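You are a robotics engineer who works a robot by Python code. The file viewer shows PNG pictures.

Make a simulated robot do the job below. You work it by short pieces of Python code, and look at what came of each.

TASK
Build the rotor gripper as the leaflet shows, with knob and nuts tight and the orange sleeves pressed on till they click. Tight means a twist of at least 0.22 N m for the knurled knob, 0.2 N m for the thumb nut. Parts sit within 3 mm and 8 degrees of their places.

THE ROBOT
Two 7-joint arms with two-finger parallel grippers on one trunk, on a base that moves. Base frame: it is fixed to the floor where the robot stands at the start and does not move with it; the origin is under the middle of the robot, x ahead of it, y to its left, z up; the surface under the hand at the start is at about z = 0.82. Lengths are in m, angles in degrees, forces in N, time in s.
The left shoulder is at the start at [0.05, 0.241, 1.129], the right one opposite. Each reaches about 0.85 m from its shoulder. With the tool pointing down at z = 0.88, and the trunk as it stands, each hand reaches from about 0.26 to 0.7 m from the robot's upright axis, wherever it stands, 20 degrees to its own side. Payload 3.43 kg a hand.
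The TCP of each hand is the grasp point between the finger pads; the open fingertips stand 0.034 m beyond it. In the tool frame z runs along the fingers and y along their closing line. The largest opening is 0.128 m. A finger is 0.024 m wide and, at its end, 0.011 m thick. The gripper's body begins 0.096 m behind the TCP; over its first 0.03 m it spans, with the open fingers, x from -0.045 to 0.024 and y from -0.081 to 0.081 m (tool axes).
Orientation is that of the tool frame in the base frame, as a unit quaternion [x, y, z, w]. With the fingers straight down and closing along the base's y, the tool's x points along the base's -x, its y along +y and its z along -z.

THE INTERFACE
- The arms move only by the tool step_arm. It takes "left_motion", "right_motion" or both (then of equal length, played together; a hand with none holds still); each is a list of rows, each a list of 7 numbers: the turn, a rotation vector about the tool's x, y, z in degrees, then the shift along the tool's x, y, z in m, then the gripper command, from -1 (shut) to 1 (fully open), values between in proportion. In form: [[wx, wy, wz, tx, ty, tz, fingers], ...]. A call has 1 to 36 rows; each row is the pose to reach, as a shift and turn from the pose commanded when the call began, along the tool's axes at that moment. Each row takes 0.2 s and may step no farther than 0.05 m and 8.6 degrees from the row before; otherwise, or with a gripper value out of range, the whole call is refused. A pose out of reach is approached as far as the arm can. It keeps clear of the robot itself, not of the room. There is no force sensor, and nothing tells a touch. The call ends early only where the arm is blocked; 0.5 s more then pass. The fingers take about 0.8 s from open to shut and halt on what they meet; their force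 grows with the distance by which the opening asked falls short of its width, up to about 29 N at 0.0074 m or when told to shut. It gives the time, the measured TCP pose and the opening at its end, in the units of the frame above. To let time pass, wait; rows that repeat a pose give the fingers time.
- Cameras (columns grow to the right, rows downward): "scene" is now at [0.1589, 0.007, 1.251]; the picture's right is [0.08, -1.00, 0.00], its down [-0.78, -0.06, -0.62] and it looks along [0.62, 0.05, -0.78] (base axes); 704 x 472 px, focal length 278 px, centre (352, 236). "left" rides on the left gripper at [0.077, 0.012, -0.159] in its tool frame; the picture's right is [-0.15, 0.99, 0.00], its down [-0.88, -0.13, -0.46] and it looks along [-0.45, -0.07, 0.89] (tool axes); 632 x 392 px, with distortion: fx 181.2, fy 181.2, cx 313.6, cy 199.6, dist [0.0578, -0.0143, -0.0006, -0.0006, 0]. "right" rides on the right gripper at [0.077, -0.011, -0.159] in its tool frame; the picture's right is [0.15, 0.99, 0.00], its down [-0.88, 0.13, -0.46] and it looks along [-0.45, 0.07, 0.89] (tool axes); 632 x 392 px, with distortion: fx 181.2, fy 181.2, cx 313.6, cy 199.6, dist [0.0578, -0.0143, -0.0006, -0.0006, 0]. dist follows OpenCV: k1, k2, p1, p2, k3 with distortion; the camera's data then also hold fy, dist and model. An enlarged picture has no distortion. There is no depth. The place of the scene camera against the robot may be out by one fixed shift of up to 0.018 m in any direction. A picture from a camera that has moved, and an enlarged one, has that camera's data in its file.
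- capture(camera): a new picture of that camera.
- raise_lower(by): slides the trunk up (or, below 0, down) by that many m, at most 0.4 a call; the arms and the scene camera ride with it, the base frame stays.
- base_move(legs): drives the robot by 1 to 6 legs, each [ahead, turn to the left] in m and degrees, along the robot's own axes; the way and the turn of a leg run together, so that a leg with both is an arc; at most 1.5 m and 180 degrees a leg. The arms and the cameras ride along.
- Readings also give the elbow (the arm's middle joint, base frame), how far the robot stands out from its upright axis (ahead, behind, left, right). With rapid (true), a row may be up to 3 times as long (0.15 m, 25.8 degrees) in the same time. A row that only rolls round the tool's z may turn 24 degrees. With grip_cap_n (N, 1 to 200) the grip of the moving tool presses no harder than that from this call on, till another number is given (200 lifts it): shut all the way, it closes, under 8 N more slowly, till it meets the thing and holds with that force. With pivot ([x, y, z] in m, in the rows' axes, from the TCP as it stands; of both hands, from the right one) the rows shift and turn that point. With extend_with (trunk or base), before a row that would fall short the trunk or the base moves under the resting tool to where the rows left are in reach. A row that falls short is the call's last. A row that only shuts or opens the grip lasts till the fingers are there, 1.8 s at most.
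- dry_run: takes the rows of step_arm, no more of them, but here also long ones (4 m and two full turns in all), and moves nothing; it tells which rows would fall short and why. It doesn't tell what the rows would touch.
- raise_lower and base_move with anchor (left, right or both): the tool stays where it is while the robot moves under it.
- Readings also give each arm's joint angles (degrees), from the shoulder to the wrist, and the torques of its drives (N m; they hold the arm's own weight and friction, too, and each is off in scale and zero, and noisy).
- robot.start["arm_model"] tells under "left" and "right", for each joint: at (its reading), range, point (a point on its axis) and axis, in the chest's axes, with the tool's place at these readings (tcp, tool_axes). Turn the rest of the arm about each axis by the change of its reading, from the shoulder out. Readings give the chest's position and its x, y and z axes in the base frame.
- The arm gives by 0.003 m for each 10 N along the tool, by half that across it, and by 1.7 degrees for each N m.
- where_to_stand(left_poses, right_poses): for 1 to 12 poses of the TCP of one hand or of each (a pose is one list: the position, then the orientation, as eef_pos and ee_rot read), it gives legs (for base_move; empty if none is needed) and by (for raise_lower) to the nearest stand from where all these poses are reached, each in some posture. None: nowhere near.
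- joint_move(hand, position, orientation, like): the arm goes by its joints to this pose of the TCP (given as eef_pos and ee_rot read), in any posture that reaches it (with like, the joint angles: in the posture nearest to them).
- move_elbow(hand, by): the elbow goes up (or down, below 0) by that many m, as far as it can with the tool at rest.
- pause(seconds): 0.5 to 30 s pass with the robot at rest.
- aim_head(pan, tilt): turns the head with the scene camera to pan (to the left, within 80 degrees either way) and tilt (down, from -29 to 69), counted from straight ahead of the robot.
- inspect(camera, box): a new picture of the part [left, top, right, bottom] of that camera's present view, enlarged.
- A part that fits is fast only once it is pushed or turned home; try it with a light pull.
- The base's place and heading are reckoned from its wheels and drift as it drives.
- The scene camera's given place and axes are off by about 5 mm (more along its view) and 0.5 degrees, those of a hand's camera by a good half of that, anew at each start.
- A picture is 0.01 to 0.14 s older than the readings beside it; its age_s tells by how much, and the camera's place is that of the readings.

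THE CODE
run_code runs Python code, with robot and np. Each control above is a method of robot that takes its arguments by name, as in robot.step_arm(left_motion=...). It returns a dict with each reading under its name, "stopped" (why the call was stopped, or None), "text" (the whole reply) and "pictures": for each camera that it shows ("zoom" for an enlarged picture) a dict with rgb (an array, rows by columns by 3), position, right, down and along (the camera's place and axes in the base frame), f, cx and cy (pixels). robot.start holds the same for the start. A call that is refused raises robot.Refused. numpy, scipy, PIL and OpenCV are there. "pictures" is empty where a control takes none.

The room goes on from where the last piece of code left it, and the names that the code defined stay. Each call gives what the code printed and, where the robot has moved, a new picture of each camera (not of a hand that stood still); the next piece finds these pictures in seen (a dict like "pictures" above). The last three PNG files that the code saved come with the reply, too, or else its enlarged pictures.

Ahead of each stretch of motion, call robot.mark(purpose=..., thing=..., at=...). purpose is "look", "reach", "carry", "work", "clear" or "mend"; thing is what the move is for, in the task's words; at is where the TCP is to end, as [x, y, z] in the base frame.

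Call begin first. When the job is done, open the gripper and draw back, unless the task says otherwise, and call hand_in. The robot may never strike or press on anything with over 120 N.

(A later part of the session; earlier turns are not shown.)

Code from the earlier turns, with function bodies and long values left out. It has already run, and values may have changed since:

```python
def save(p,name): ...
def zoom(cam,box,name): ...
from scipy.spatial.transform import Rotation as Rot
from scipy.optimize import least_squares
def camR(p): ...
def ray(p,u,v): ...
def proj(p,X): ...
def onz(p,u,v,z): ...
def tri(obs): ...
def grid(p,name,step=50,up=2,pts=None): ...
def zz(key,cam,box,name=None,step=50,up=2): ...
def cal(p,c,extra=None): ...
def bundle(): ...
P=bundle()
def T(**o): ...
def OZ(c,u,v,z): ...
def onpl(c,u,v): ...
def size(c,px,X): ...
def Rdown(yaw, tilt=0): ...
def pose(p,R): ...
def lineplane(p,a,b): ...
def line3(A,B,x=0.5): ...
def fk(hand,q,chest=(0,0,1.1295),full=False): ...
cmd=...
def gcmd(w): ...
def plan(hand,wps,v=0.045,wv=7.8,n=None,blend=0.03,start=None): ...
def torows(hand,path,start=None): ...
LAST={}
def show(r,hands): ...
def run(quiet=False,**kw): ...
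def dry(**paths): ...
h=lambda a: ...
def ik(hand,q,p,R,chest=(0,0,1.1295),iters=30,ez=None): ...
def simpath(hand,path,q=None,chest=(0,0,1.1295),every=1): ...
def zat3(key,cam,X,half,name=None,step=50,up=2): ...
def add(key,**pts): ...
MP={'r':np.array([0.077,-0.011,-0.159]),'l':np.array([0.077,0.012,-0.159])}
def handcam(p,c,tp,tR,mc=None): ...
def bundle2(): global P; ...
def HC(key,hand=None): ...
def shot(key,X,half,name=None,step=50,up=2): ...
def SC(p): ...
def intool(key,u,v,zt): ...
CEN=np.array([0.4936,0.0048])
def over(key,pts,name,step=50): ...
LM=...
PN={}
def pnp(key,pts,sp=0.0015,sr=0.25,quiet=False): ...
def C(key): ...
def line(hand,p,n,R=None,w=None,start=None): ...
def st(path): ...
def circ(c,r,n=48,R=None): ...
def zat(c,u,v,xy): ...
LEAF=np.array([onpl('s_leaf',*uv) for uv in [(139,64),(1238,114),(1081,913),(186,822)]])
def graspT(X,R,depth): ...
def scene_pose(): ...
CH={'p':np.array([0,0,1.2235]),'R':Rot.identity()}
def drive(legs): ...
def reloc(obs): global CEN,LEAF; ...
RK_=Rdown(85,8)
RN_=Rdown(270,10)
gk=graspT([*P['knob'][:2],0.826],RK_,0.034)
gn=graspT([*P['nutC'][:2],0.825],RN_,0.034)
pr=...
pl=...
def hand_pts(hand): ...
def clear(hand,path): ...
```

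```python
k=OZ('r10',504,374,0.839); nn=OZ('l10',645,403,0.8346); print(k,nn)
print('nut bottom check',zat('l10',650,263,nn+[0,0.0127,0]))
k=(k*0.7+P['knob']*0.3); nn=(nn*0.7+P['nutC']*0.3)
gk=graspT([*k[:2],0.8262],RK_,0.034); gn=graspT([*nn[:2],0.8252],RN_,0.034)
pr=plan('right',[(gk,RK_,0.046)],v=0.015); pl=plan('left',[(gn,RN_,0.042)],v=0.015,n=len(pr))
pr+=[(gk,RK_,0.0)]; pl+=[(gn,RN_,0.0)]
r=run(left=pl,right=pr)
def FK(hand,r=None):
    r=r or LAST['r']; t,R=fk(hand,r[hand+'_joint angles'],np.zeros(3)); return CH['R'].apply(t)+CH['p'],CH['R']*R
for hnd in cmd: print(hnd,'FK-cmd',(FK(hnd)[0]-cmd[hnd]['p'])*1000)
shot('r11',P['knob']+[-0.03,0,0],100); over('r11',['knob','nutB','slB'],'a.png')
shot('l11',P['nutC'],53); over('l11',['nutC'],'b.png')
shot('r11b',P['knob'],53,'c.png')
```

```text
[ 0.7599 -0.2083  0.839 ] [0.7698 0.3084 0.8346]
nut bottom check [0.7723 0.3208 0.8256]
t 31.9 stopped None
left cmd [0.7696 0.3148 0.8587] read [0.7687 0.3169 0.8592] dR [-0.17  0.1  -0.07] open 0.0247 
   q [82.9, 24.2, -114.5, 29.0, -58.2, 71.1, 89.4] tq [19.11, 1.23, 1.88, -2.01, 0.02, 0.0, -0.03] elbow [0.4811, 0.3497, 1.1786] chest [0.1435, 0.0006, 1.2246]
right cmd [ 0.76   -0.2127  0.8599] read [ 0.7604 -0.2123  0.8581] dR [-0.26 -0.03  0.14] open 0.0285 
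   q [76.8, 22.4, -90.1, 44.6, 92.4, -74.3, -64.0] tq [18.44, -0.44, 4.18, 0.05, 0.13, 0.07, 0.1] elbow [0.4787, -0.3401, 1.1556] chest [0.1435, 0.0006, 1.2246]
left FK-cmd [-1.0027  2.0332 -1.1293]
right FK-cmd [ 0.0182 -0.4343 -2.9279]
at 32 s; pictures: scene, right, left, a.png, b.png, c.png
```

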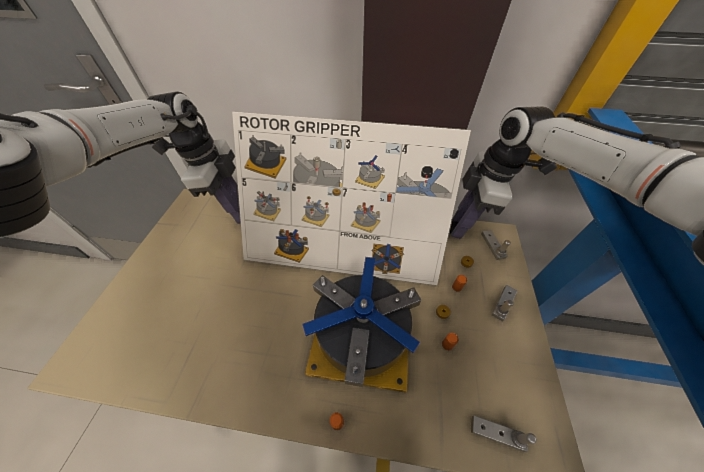

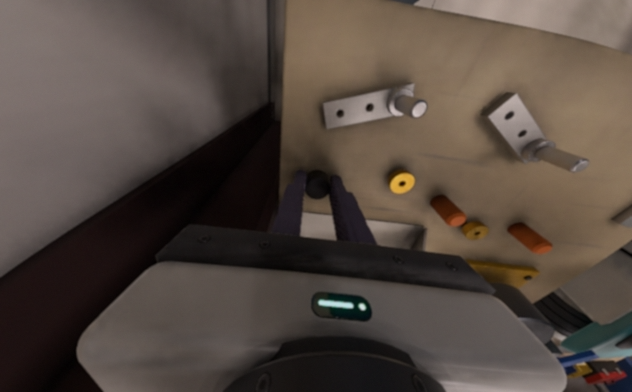

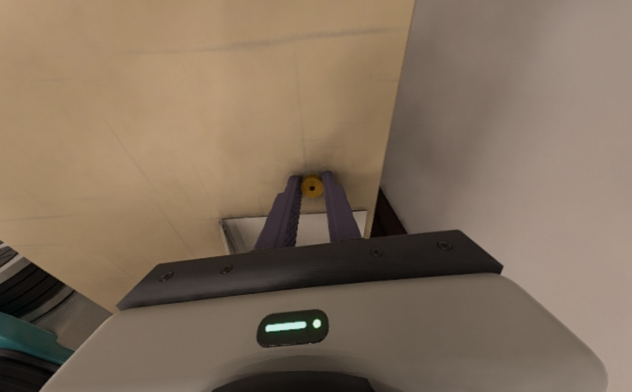

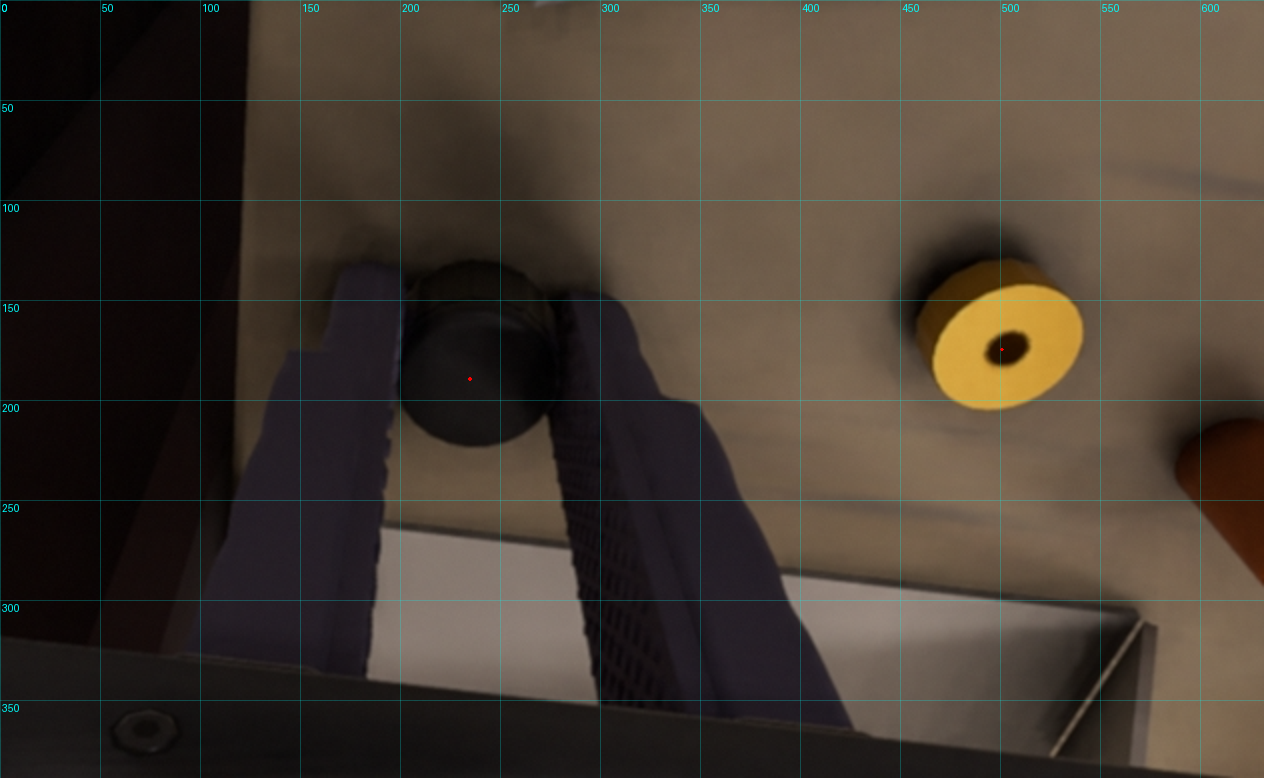

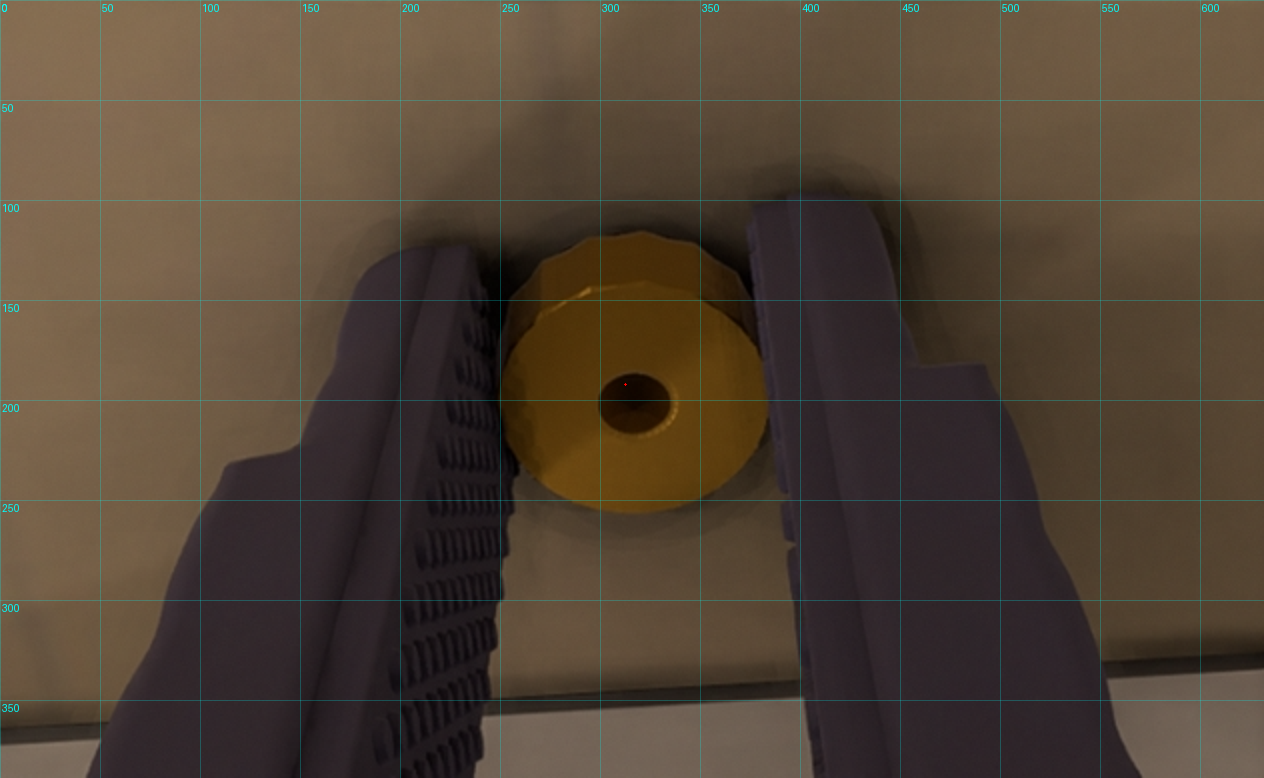

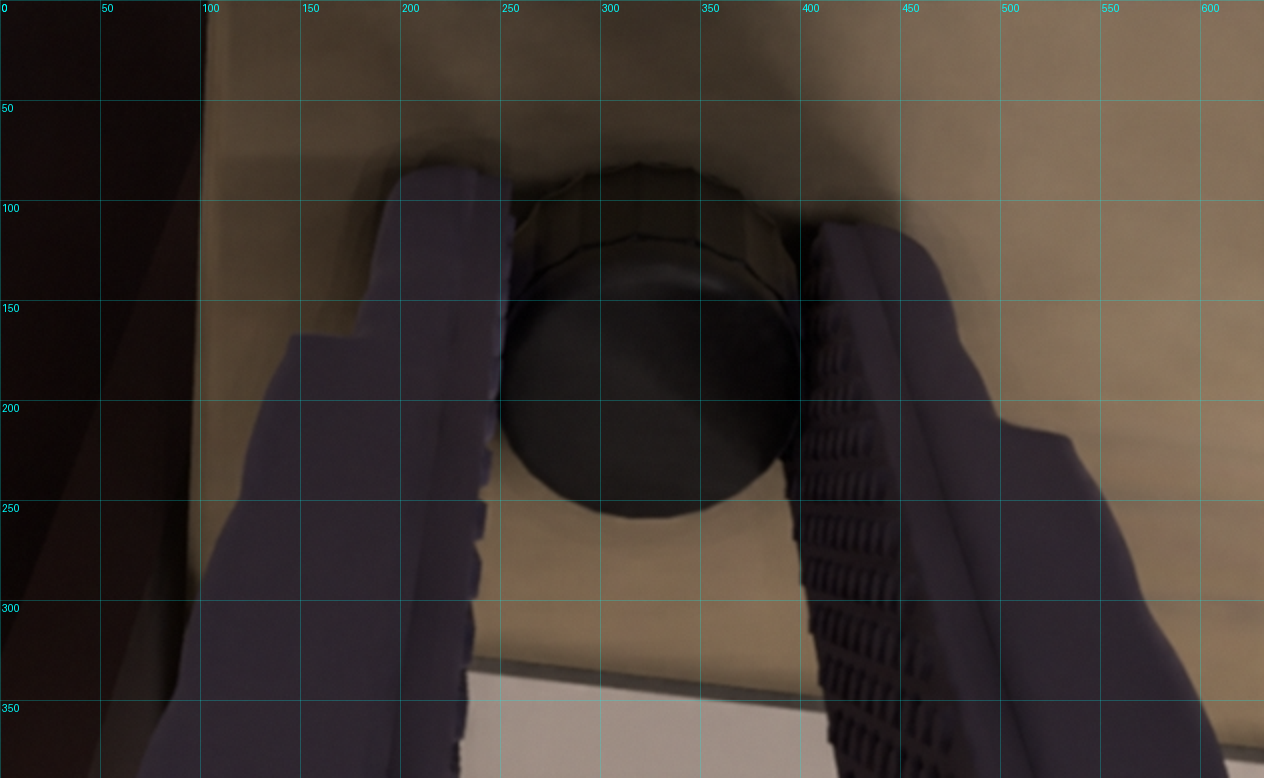

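```python
robot.mark(purpose='carry',thing='black knurled knob to the centre post (the left hand keeps the far thumb nut for later)',at=[0.50,0.005,0.99])
pr=plan('right',[(gk-RK_.apply([0,0,0.10])+[-0.005,-0.008,0],None,None),([0.68,-0.235,1.02],Rdown(100,8),None)],v=0.04,blend=0.02)
pl=plan('left',[(gn-RN_.apply([0,0,0.10])+[-0.005,0.008,0],None,None),([0.66,0.35,1.02],Rdown(270,10),None)],v=0.04,blend=0.02,n=len(pr))
print(clear('right',pr),clear('left',pl)); d=dry(left=pl,right=pr)
assert 'every row is in reach' in d['text'] and min(clear('right',pr)+clear('left',pl))>0.015
r=run(left=pl,right=pr)
r=drive([[-0.07,0]])
shot('s12',[0.4936,0.005,0.92],85); over('s12',LM+['scrL','scrR'],'a.png')
shot('s12b',[0.65,-0.22,0.84],90); over('s12b',['nutA','nutB','slB','knob','jC_post','jB_post','leafBR'],'b.png')
```

```text
(np.float64(0.027), np.float64(0.045)) (np.float64(0.024), np.float64(0.688))
every row is in reach
t 33.8 stopped None
left cmd [0.66 0.35 1.02] read [0.6593 0.3508 1.0209] dR [-0.17  0.1  -0.07] open 0.0247 
   q [112.6, 55.0, -119.4, 81.5, -66.4, 78.0, 110.7] tq [13.8, -3.21, 5.26, -1.61, 0.1, 0.02, -0.1] elbow [0.3751, 0.4863, 1.2919] chest [0.1453, 0.0006, 1.2266]
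right cmd [ 0.68  -0.235  1.02 ] read [ 0.6789 -0.2347  1.0164] dR [-0.04  0.1  -0.  ] open 0.0284 
   q [90.2, 42.2, -85.7, 80.2, 96.3, -90.7, -61.8] tq [16.41, -0.89, 6.25, -0.49, 0.07, -0.02, 0.11] elbow [0.4379, -0.4354, 1.2291] chest [0.1453, 0.0006, 1.2266]
moved [-0.0714  0.0002  0.0001] [ 0.     0.    -0.002]
t 35.1 stopped None
left cmd [0.5886 0.3502 1.0201] read [0.5875 0.3501 1.0196] dR [-0.17  0.1  -0.07] open 0.0247 
   q [112.5, 54.9, -119.4, 81.5, -66.4, 77.9, 110.7] tq [14.73, -2.46, 4.91, -1.28, -0.07, -0.17, -0.01] elbow [0.3059, 0.4844, 1.2904] chest [0.074, 0.0021, 1.2261]
right cmd [ 0.6086 -0.2348  1.0201] read [ 0.6077 -0.2339  1.0172] dR [-0.04  0.1   0.08] open 0.0284 
   q [90.2, 42.1, -85.7, 80.1, 96.3, -90.7, -61.7] tq [16.29, -0.15, 6.09, 0.15, 0.03, 0.15, 0.14] elbow [0.3694, -0.4343, 1.2292] chest [0.074, 0.0021, 1.2261]
[0.0721, -0.0009, -0.2]
at 35 s; pictures: scene, right, left, a.png, b.png
```

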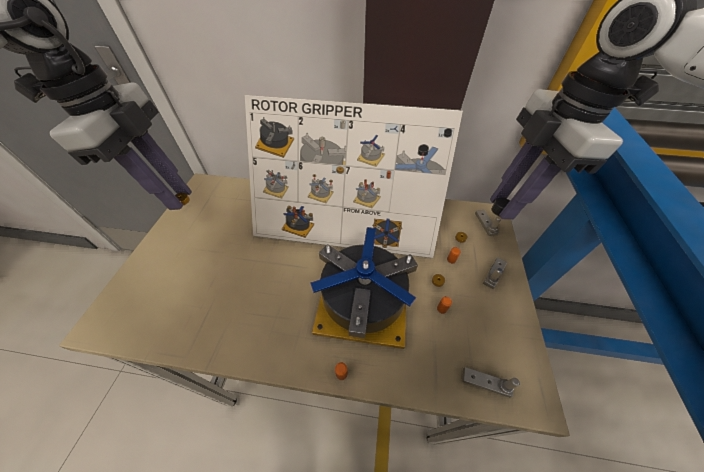

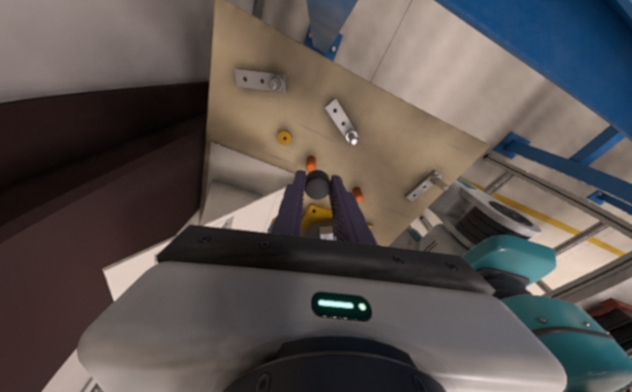

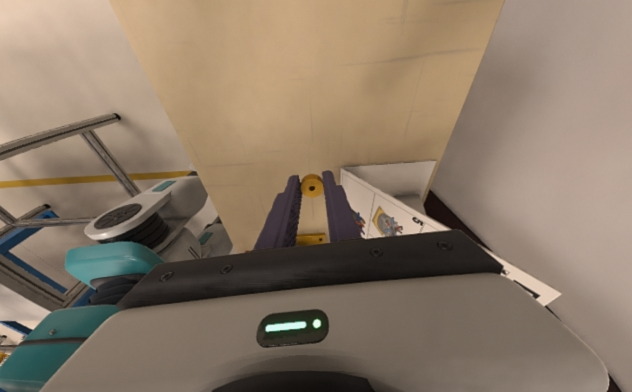

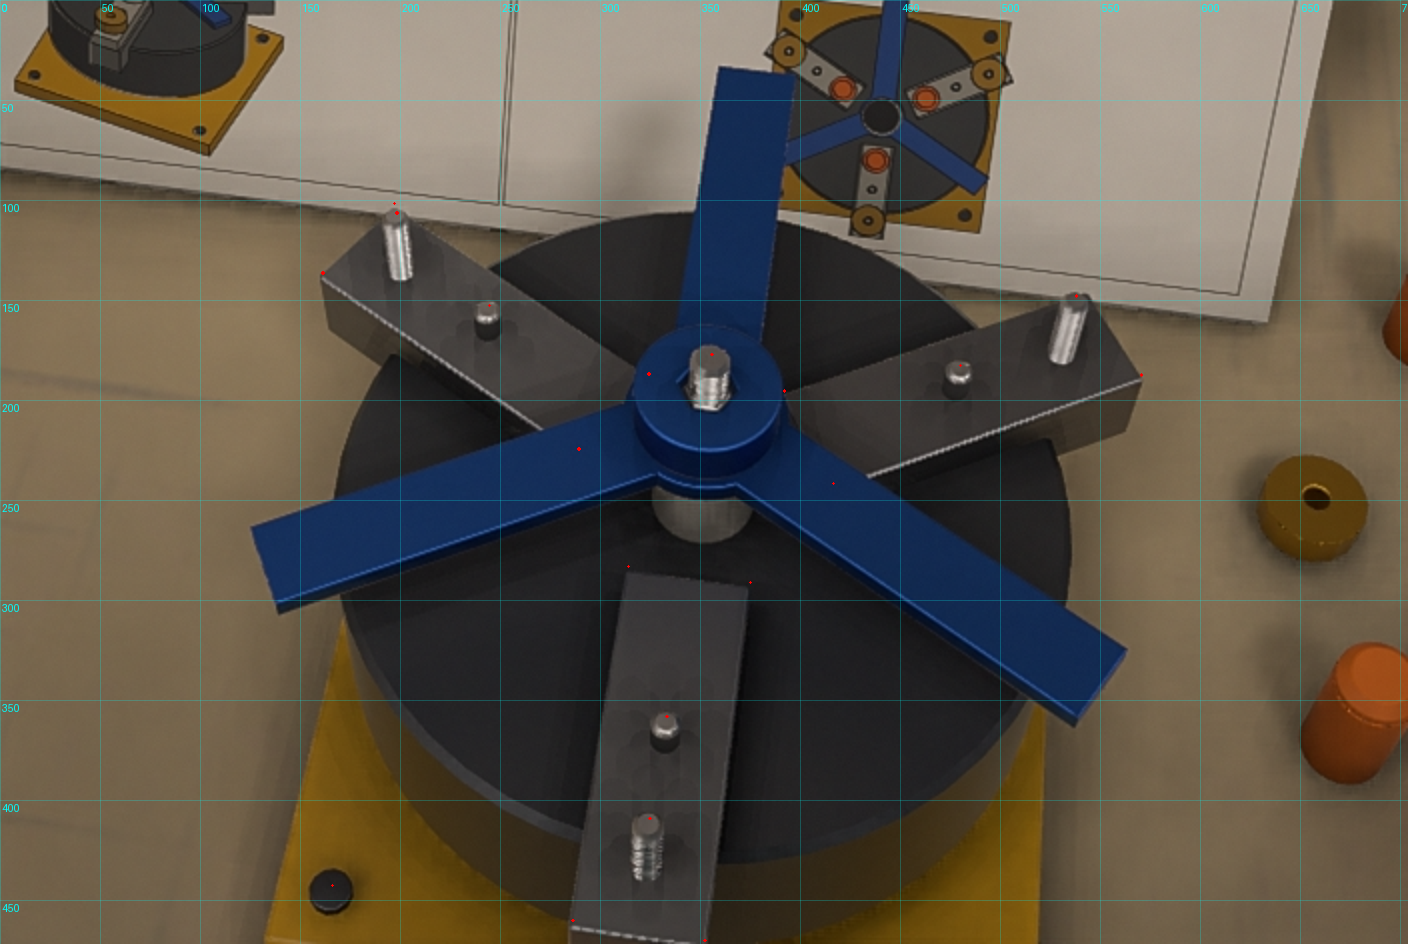

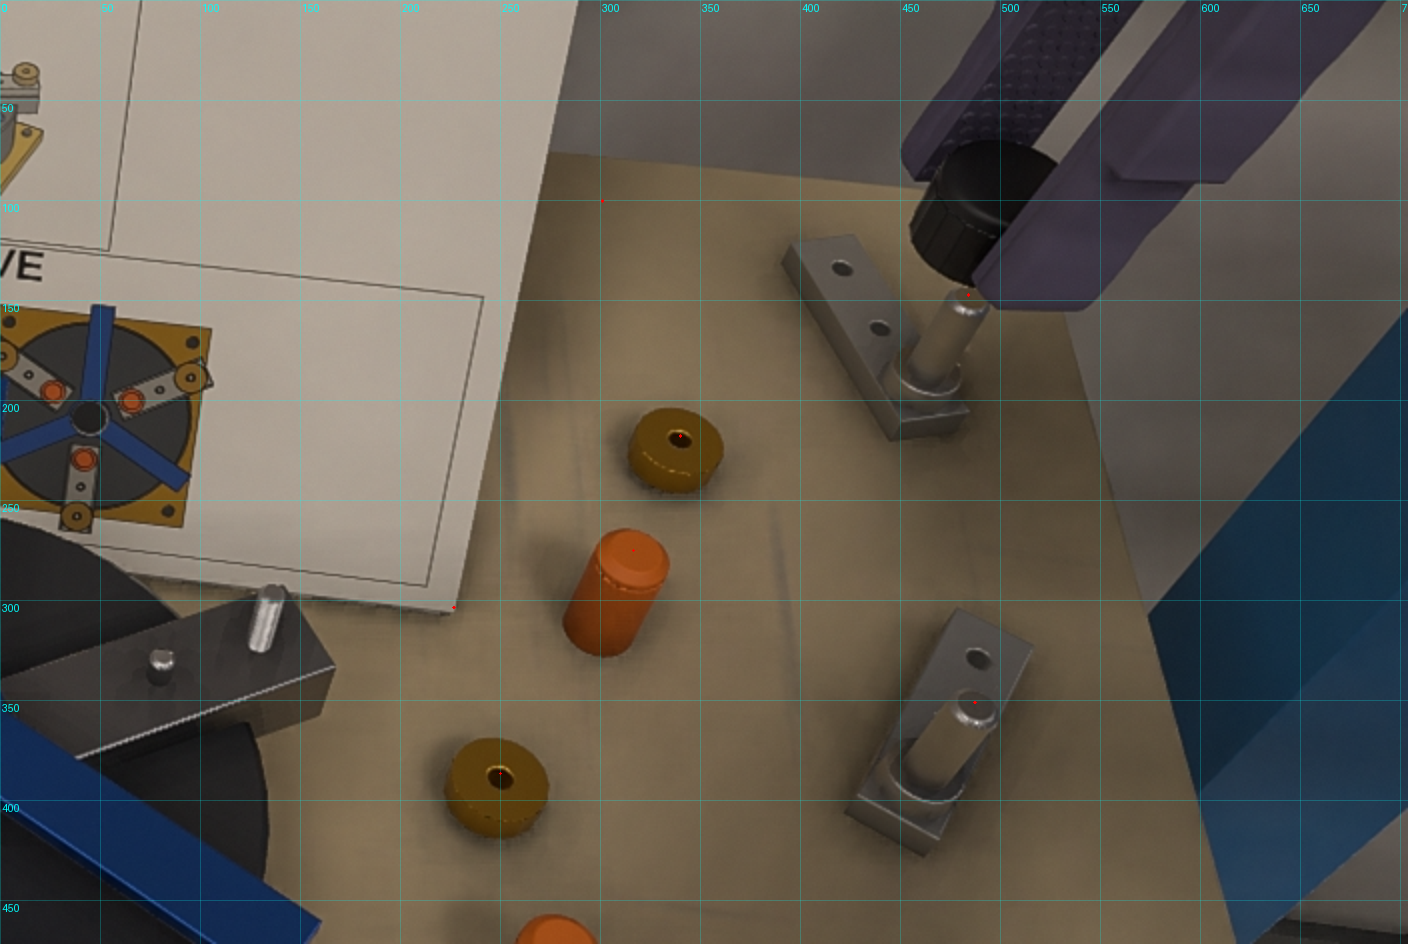

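```python
x=reloc({'s12':dict(L_stud=(396,217),L_pin=(487,309),L_on=(321,278),R_stud=(1076,301),R_pin=(959,370),R_on=(1141,379),F_iL=(627,572),F_iR=(748,587),F_pin=(666,721),F_stud=(648,824),F_oL=(571,927),C=(710,359),scrL=(331,889),nutA=(1316,496),slA=(1376,675)),
 's12b':dict(nutB=(679,438),slB=(633,551),nutA=(500,777),jB_post=(975,705),jC_post=(968,297),jC_h1=(879,328),jC_h2=(842,268),jB_h2=(978,658))})
print(CEN,P['C'])
kt=intool('r11b',651,391,0.0198); print('knob top in tool',kt)
KAX=RK_.inv().apply([0,0,1]); KB=kt-KAX*0.018; print('axis',KAX,'bottom',KB)
def held(X,R,off): return np.array(X)-R.apply(off)
R1=Rdown(180,8); hov=held([*CEN,0.9593+0.006],R1,KB)
pr=plan('right',[([0.53,-0.08,1.025],Rdown(150,8),None),(hov+[0,0,0.018],R1,None),(hov,R1,None)],blend=0.015)
print(len(pr),clear('right',pr)); d=dry(right=pr); assert 'every row is in reach' in d['text']
r=run(right=pr); print(r['text'].split('\n')[13])
P['bl_b1']=None
def rotor_pts():
    out={}
    for nm,a in (('c',-4.7),('a',115.3),('b',-124.7)):
        u=np.array([np.cos(np.radians(a)),np.sin(np.radians(a))]); v=np.array([-u[1],u[0]])
        for s_,sn in ((1,'p'),(-1,'m')): out['bl_'+nm+sn]=np.r_[CEN+u*0.094+v*0.0088*s_,0.9378]
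    return out
del P['bl_b1']; P.update(rotor_pts()); BL=list(rotor_pts())
shot('r13',[0.51,0.005,0.94],110); over('r13',LM+BL,'a.png')
shot('s13',[*CEN,0.96],62); over('s13',LM+BL,'b.png')
shot('r13b',[*CEN,0.975],53); over('r13b',LM,'c.png')
```

```text
shift mm [-1.0994  0.301 ] deg 0.017273917301732625 res [-1.0, -0.0, 1.0, 1.0, -0.0, -1.0, -1.0, -1.0, 0.0, -1.0, -0.0, 0.0, -1.0, -1.0, 1.0, 0.0, -1.0, 1.0, 0.0, 0.0, 0.0, -1.0, 0.0, 0.0, -0.0, 1.0, -0.0, 0.0, 4.0, -0.0, 1.0, 1.0, -0.0, 3.0, -0.0, -0.0, -0.0, 1.0, 0.0, 1.0, 0.0, -1.0, -0.0, -1.0, 0.0, -1.0]
[0.4954 0.0054] [0.4952 0.0054 0.9593]
knob top in tool [-0.0018  0.0002  0.0198]
axis [-0.1392  0.     -0.9903] bottom [0.0007 0.0002 0.0376]
13 (np.float64(0.063), np.float64(0.083))
every row is in reach
t 38.1 stopped None
right cmd [0.5    0.0056 1.0027] read [0.4989 0.0063 0.9987] dR [-0.23 -0.02  0.02] open 0.0284 
   q [88.1, 10.1, -86.5, 84.4, 95.5, -95.3, -105.3] tq [15.8, -0.15, 6.15, 0.47, 0.16, 0.01, 0.15] elbow [0.4298, -0.2733, 1.2192] chest [0.0741, 0.0021, 1.2262]
right joints allow a turn about the tool's z of: [280.0, -60.0]
at 38 s; pictures: scene, right, a.png, b.png, c.png
```

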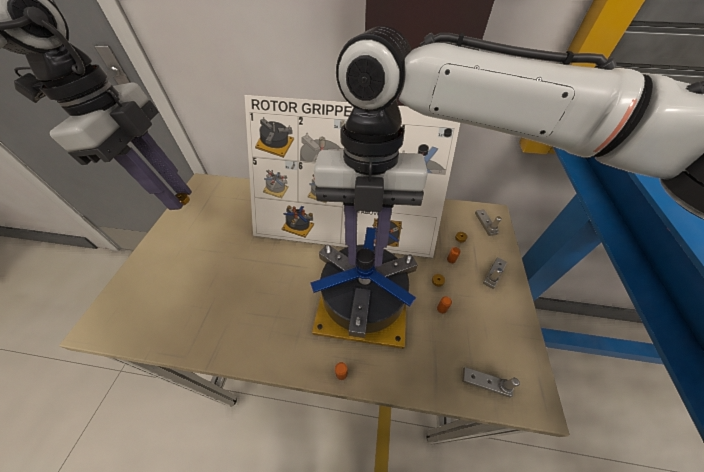

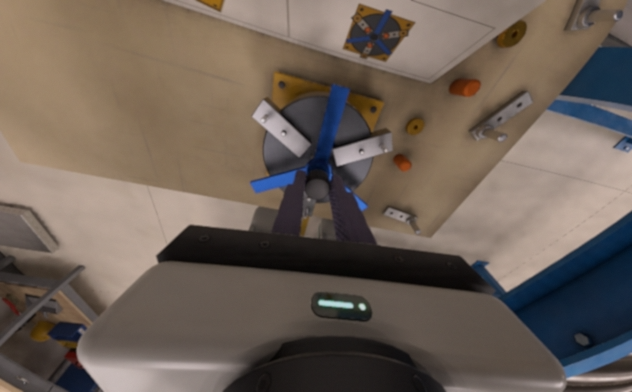

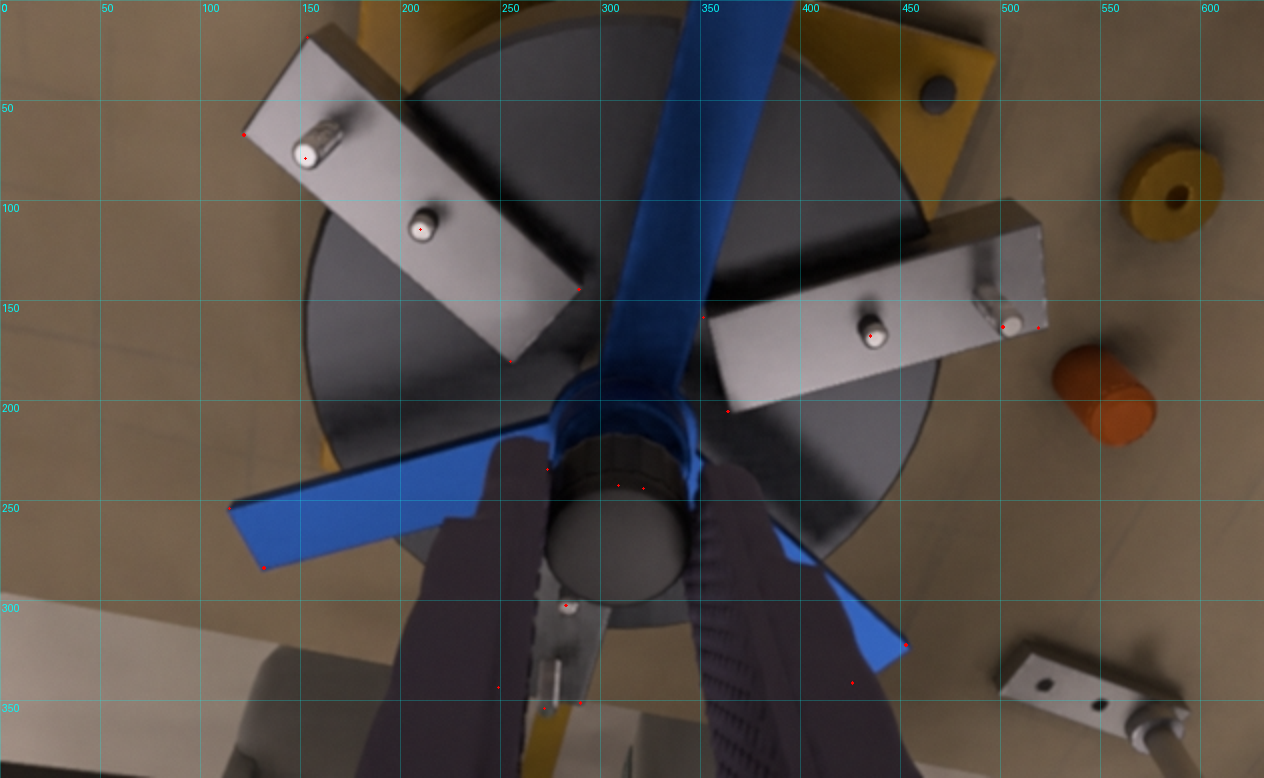

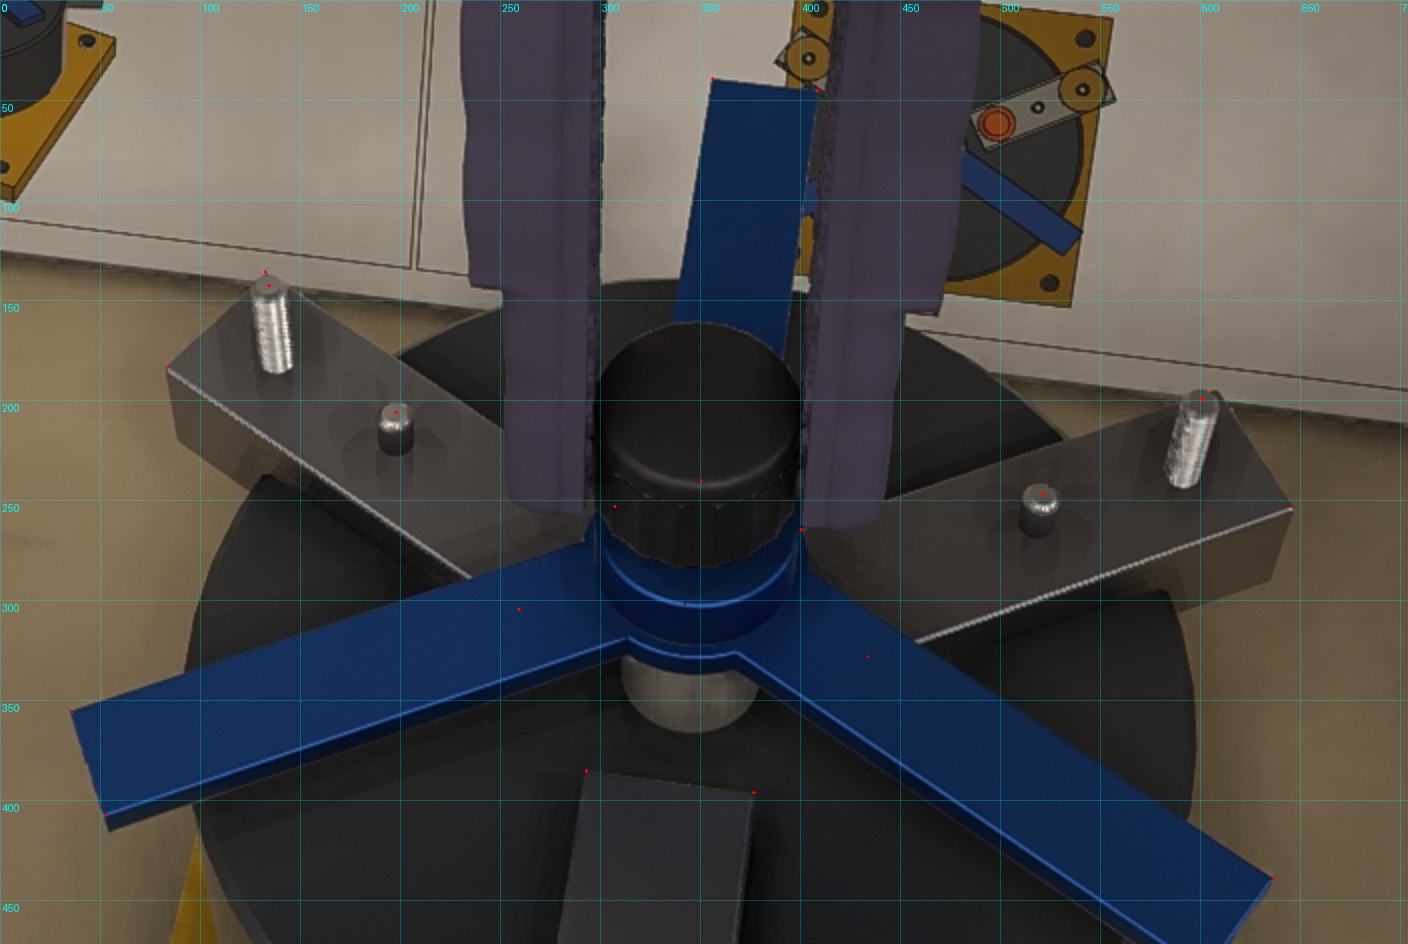

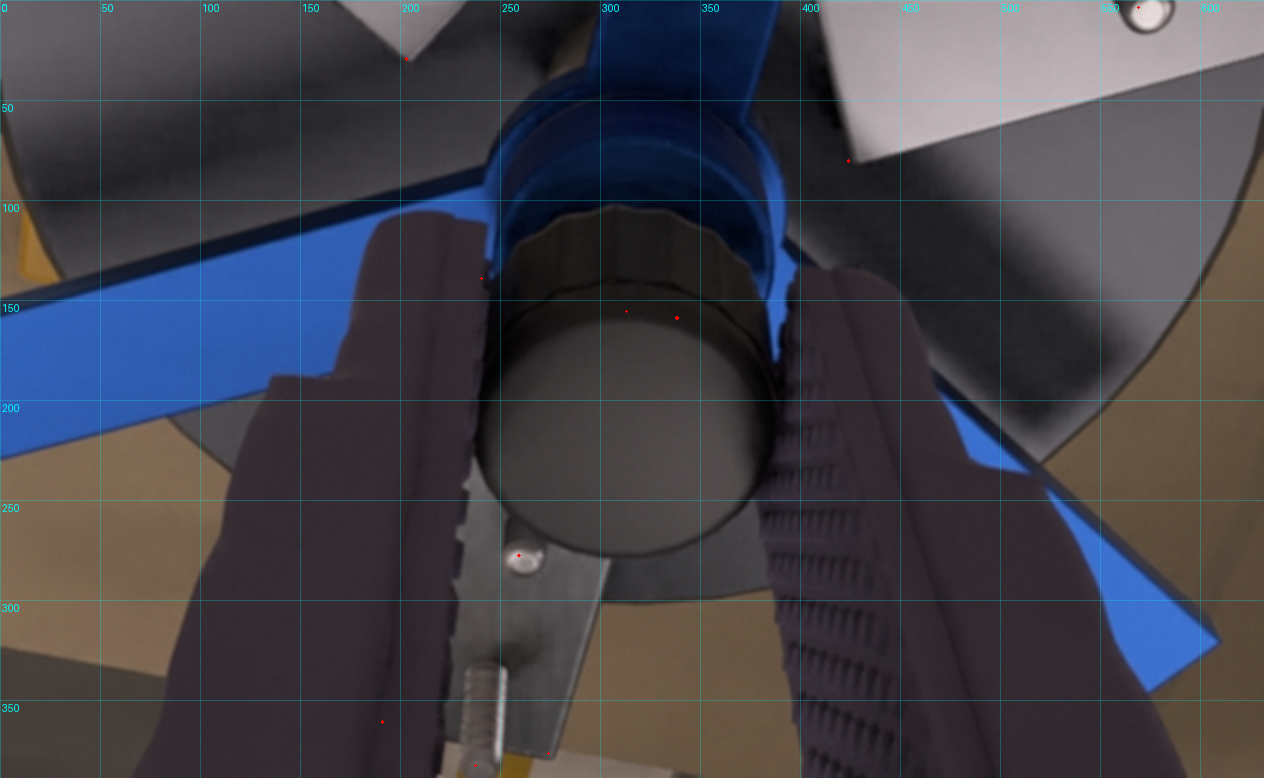

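```python
tp,tR=pnp('r13',dict(L_on=(244,133),L_of=(308,39),L_stud=(306,156),L_pin=(421,230),L_in=(513,363),L_if=(581,288),R_if=(708,318),R_in=(733,412),R_pin=(875,336),R_stud=(1011,325),R_on=(1046,326),F_pin=(568,607),F_oR=(583,704),nutA=(1178,197)),sp=0.003,sr=0.4)
PN['r13b']=PN['r13']
def rimfit(obs,X0,ax=(0,0,1),free_r=False):
    """obs: (key,(u,v),r,h): the pixel lies on the circle of radius r at height h along ax over X"""
    def res(x):
        out=[]
        for key,uv,r_,h_ in obs:
            pts=proj(C(key),circ(x[:3]+np.array(ax)*h_,r_+(x[3] if free_r else 0),720))*2
            c=pts.mean(0); i=np.argmin(np.linalg.norm(pts-uv,axis=1)); t=pts[(i+1)%720]-pts[i-1]; nrm=np.array([t[1],-t[0]])/np.linalg.norm(t); nrm*=np.sign(nrm@(pts[i]-c))
            out.append((np.array(uv)-pts[i])@nrm)
        return np.r_[out,x[3]/0.001]
    s=least_squares(res,np.r_[X0,0],x_scale=0.001,diff_step=None); print('rimfit',s.x,s.fun.round(1)); return s.x[:3]
X,e=T(r13b=(627,436),s13=(699,405)); print(X,e,'in tool',tR.inv().apply(X-tp))
ob=[('r13b',uv,0.015,0) for uv in [(615,205),(558,213),(670,210),(718,232),(513,242)]]+[('r13b',uv,0.0145,0.0172) for uv in [(620,559),(476,425),(779,420),(510,511),(735,516)]]
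ob+=[('s13',uv,0.0145,0.0172) for uv in [(699,321),(599,405),(800,408)]]+[('s13',uv,0.015,0) for uv in [(700,568),(662,563),(738,561)]]
Xb=rimfit(ob,X-[0,0,0.018],free_r=True); print('bottom in tool',tR.inv().apply(Xb-tp))
print('FK',FK('right')[0],tp)
```

```text
r13 tool off cmd mm [-1.11  0.66 -1.94] deg [-0.03 -0.18 -0.08] res [0.0, 1.0, 0.0, -4.0, 0.0, 1.0, 1.0, -1.0, -0.0, -1.0, 1.0, 1.0, -1.0, -1.0, -1.0, -0.0, 1.0, -1.0, -1.0, 1.0, -1.0, 1.0, 1.0, 1.0, -0.0, 2.0, 0.0, -3.0]
[0.4935 0.0061 0.9807] [0.23, 0.23] in tool [-0.0026  0.0001  0.0205]
rimfit [0.4937 0.0062 0.9625 0.0001] [-1.3  4.  -0.5  0.   4.1  4.4 -5.3 -0.  -0.   0.9  1.8 -4.1 -5.8  0.8  1.3  0.   0.1]
bottom in tool [0.0001 0.0001 0.0386]
FK [0.4993 0.0068 0.9956] [0.4989 0.0063 1.0007]
at 38 s; pictures: none, as the robot has not moved
```

```python
p0=cmd['right']['p']+[0.0016,-0.0007,0]
pr=line('right',p0+[0,0,-0.001],1); pr+=line('right',p0+[0,0,-0.0062],3,start=st(pr))
r=run(right=pr)
shot('r14',[0.51,0.005,0.94],110); over('r14',LM+BL,'a.png')
shot('s14',[*CEN,0.955],58); over('s14',LM+BL,'b.png')
shot('r14b',[*CEN,0.97],53); over('r14b',LM,'c.png')
```

```text
t 39.3 stopped None
right cmd [0.5016 0.0049 0.9965] read [0.5021 0.0064 0.9933] dR [-0.22 -0.02  0.13] open 0.0284 
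   q [87.5, 10.1, -86.9, 84.0, 94.9, -94.8, -105.7] tq [15.69, -1.04, 6.27, 0.32, 0.09, 0.03, 0.11] elbow [0.4317, -0.2764, 1.2164] chest [0.0741, 0.0021, 1.2262]
at 39 s; pictures: scene, right, a.png, b.png, c.png
```

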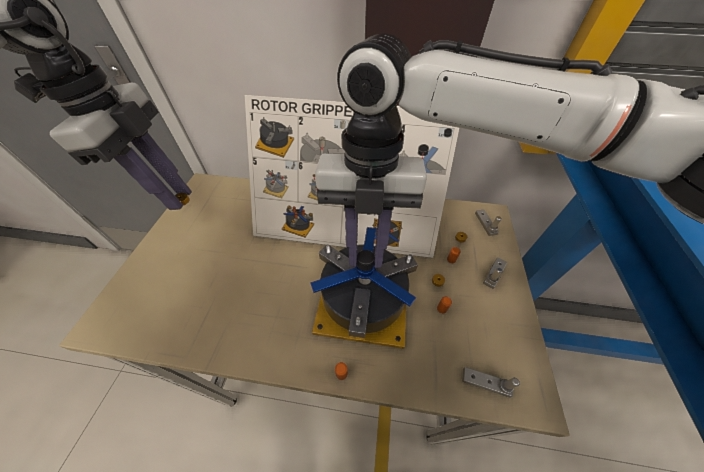

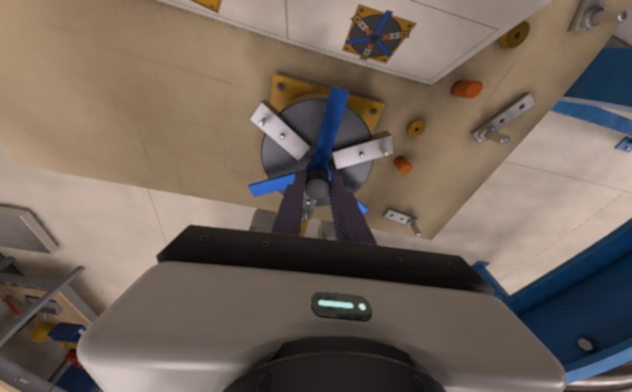

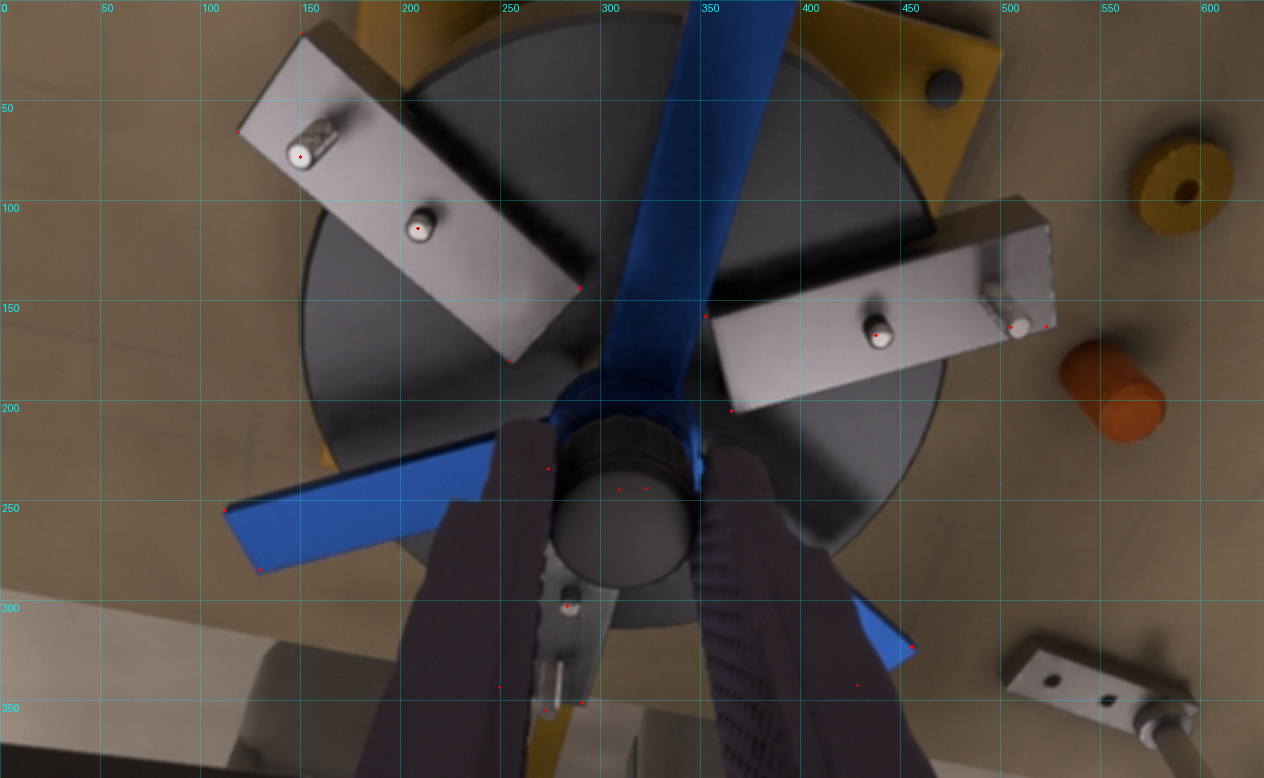

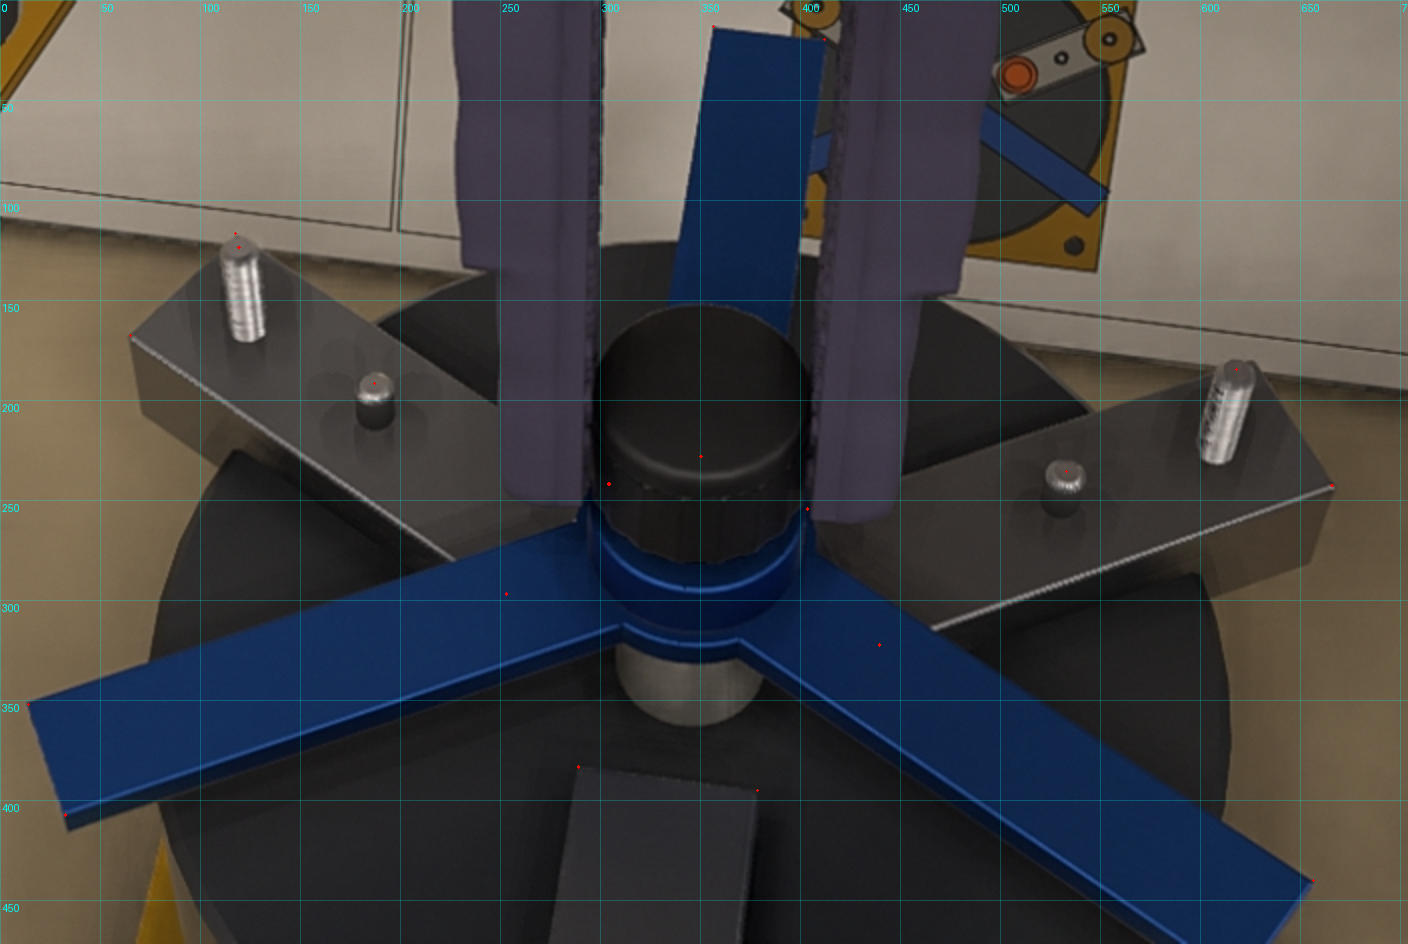

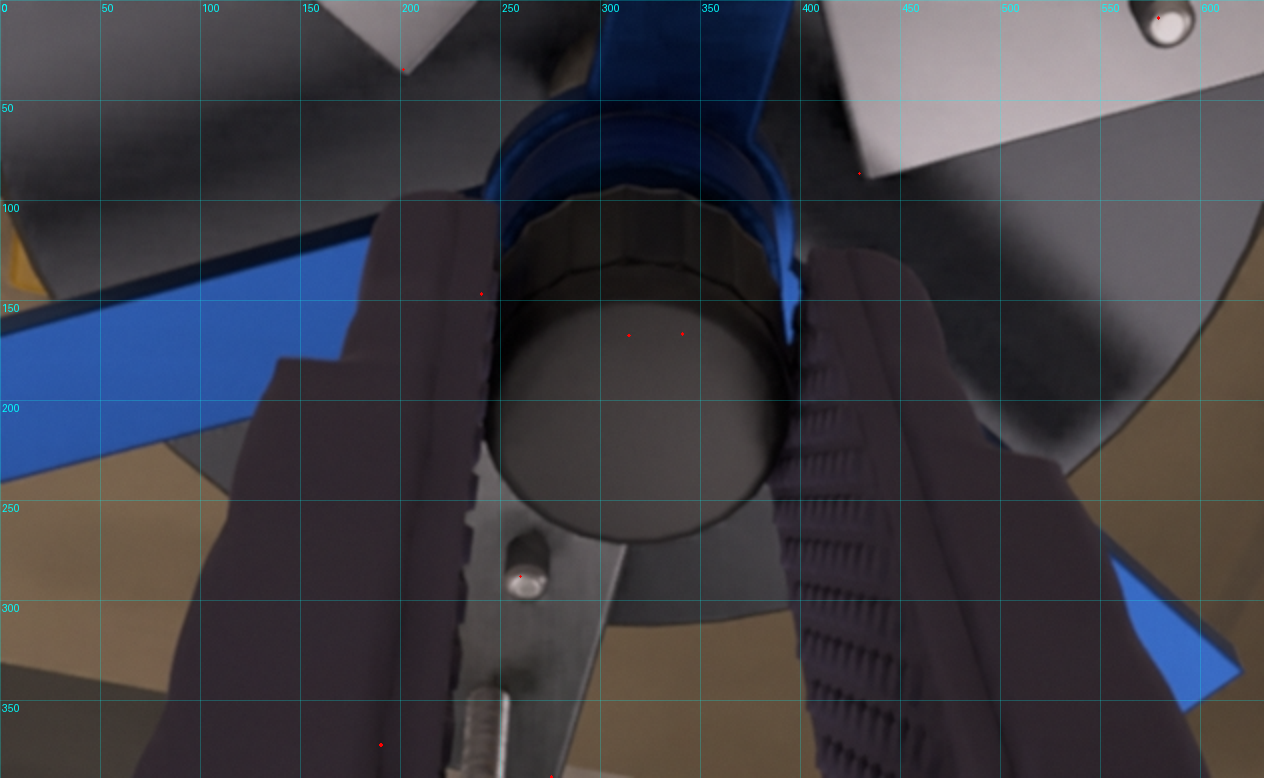

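```python
tp,tR=pnp('r14',dict(L_on=(237,132),L_of=(303,36),L_stud=(300,156),L_pin=(419,230),L_in=(513,363),L_if=(582,288),R_if=(712,319),R_in=(737,413),R_pin=(881,336),R_stud=(1019,327),R_on=(1055,326),F_pin=(570,608),F_oR=(586,706),nutA=(1187,191)),sp=0.003,sr=0.4)
PN['r14b']=PN['r14']
print(tp+tR.apply([0.0001,0.0001,0.0386]))
X,e=T(r14b=(638,420),s14=(701,393)); print(X,e,'in tool',tR.inv().apply(X-tp))
```

```text
r14 tool off cmd mm [-0.94  0.86 -2.31] deg [-0.12 -0.16 -0.12] res [1.0, 1.0, -0.0, -3.0, 1.0, 1.0, 1.0, -1.0, -0.0, -1.0, 1.0, 1.0, -2.0, -2.0, -1.0, -0.0, 1.0, -0.0, -0.0, 0.0, -1.0, 1.0, 0.0, 2.0, -1.0, 1.0, 1.0, -3.0]
[0.4955 0.0056 0.9559]
[0.4952 0.0057 0.9743] [0.23, 0.23] in tool [-0.0026  0.      0.0204]
at 39 s; pictures: none, as the robot has not moved
```

```python
robot.mark(purpose='work',thing='black knurled knob: screw it onto the centre post',at=[0.495,0.005,0.987])
pr=line('right',cmd['right']['p']+[0,0,-0.003],2)
r=run(right=pr)
shot('r15',[0.51,0.005,0.94],110); over('r15',LM+BL,'a.png')
shot('s15',[*CEN,0.955],58); over('s15',LM+BL,'b.png')
```

```text
t 40.0 stopped None
right cmd [0.5016 0.0049 0.9935] read [0.5013 0.0049 0.9906] dR [-0.33  0.09  0.14] open 0.0284 
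   q [87.4, 10.2, -87.0, 84.0, 94.7, -94.7, -105.7] tq [14.06, -1.33, 5.78, 0.11, 0.46, 0.2, 0.05] elbow [0.4319, -0.2754, 1.2136] chest [0.0738, 0.0021, 1.2263]
at 40 s; pictures: scene, a.png, b.png
```

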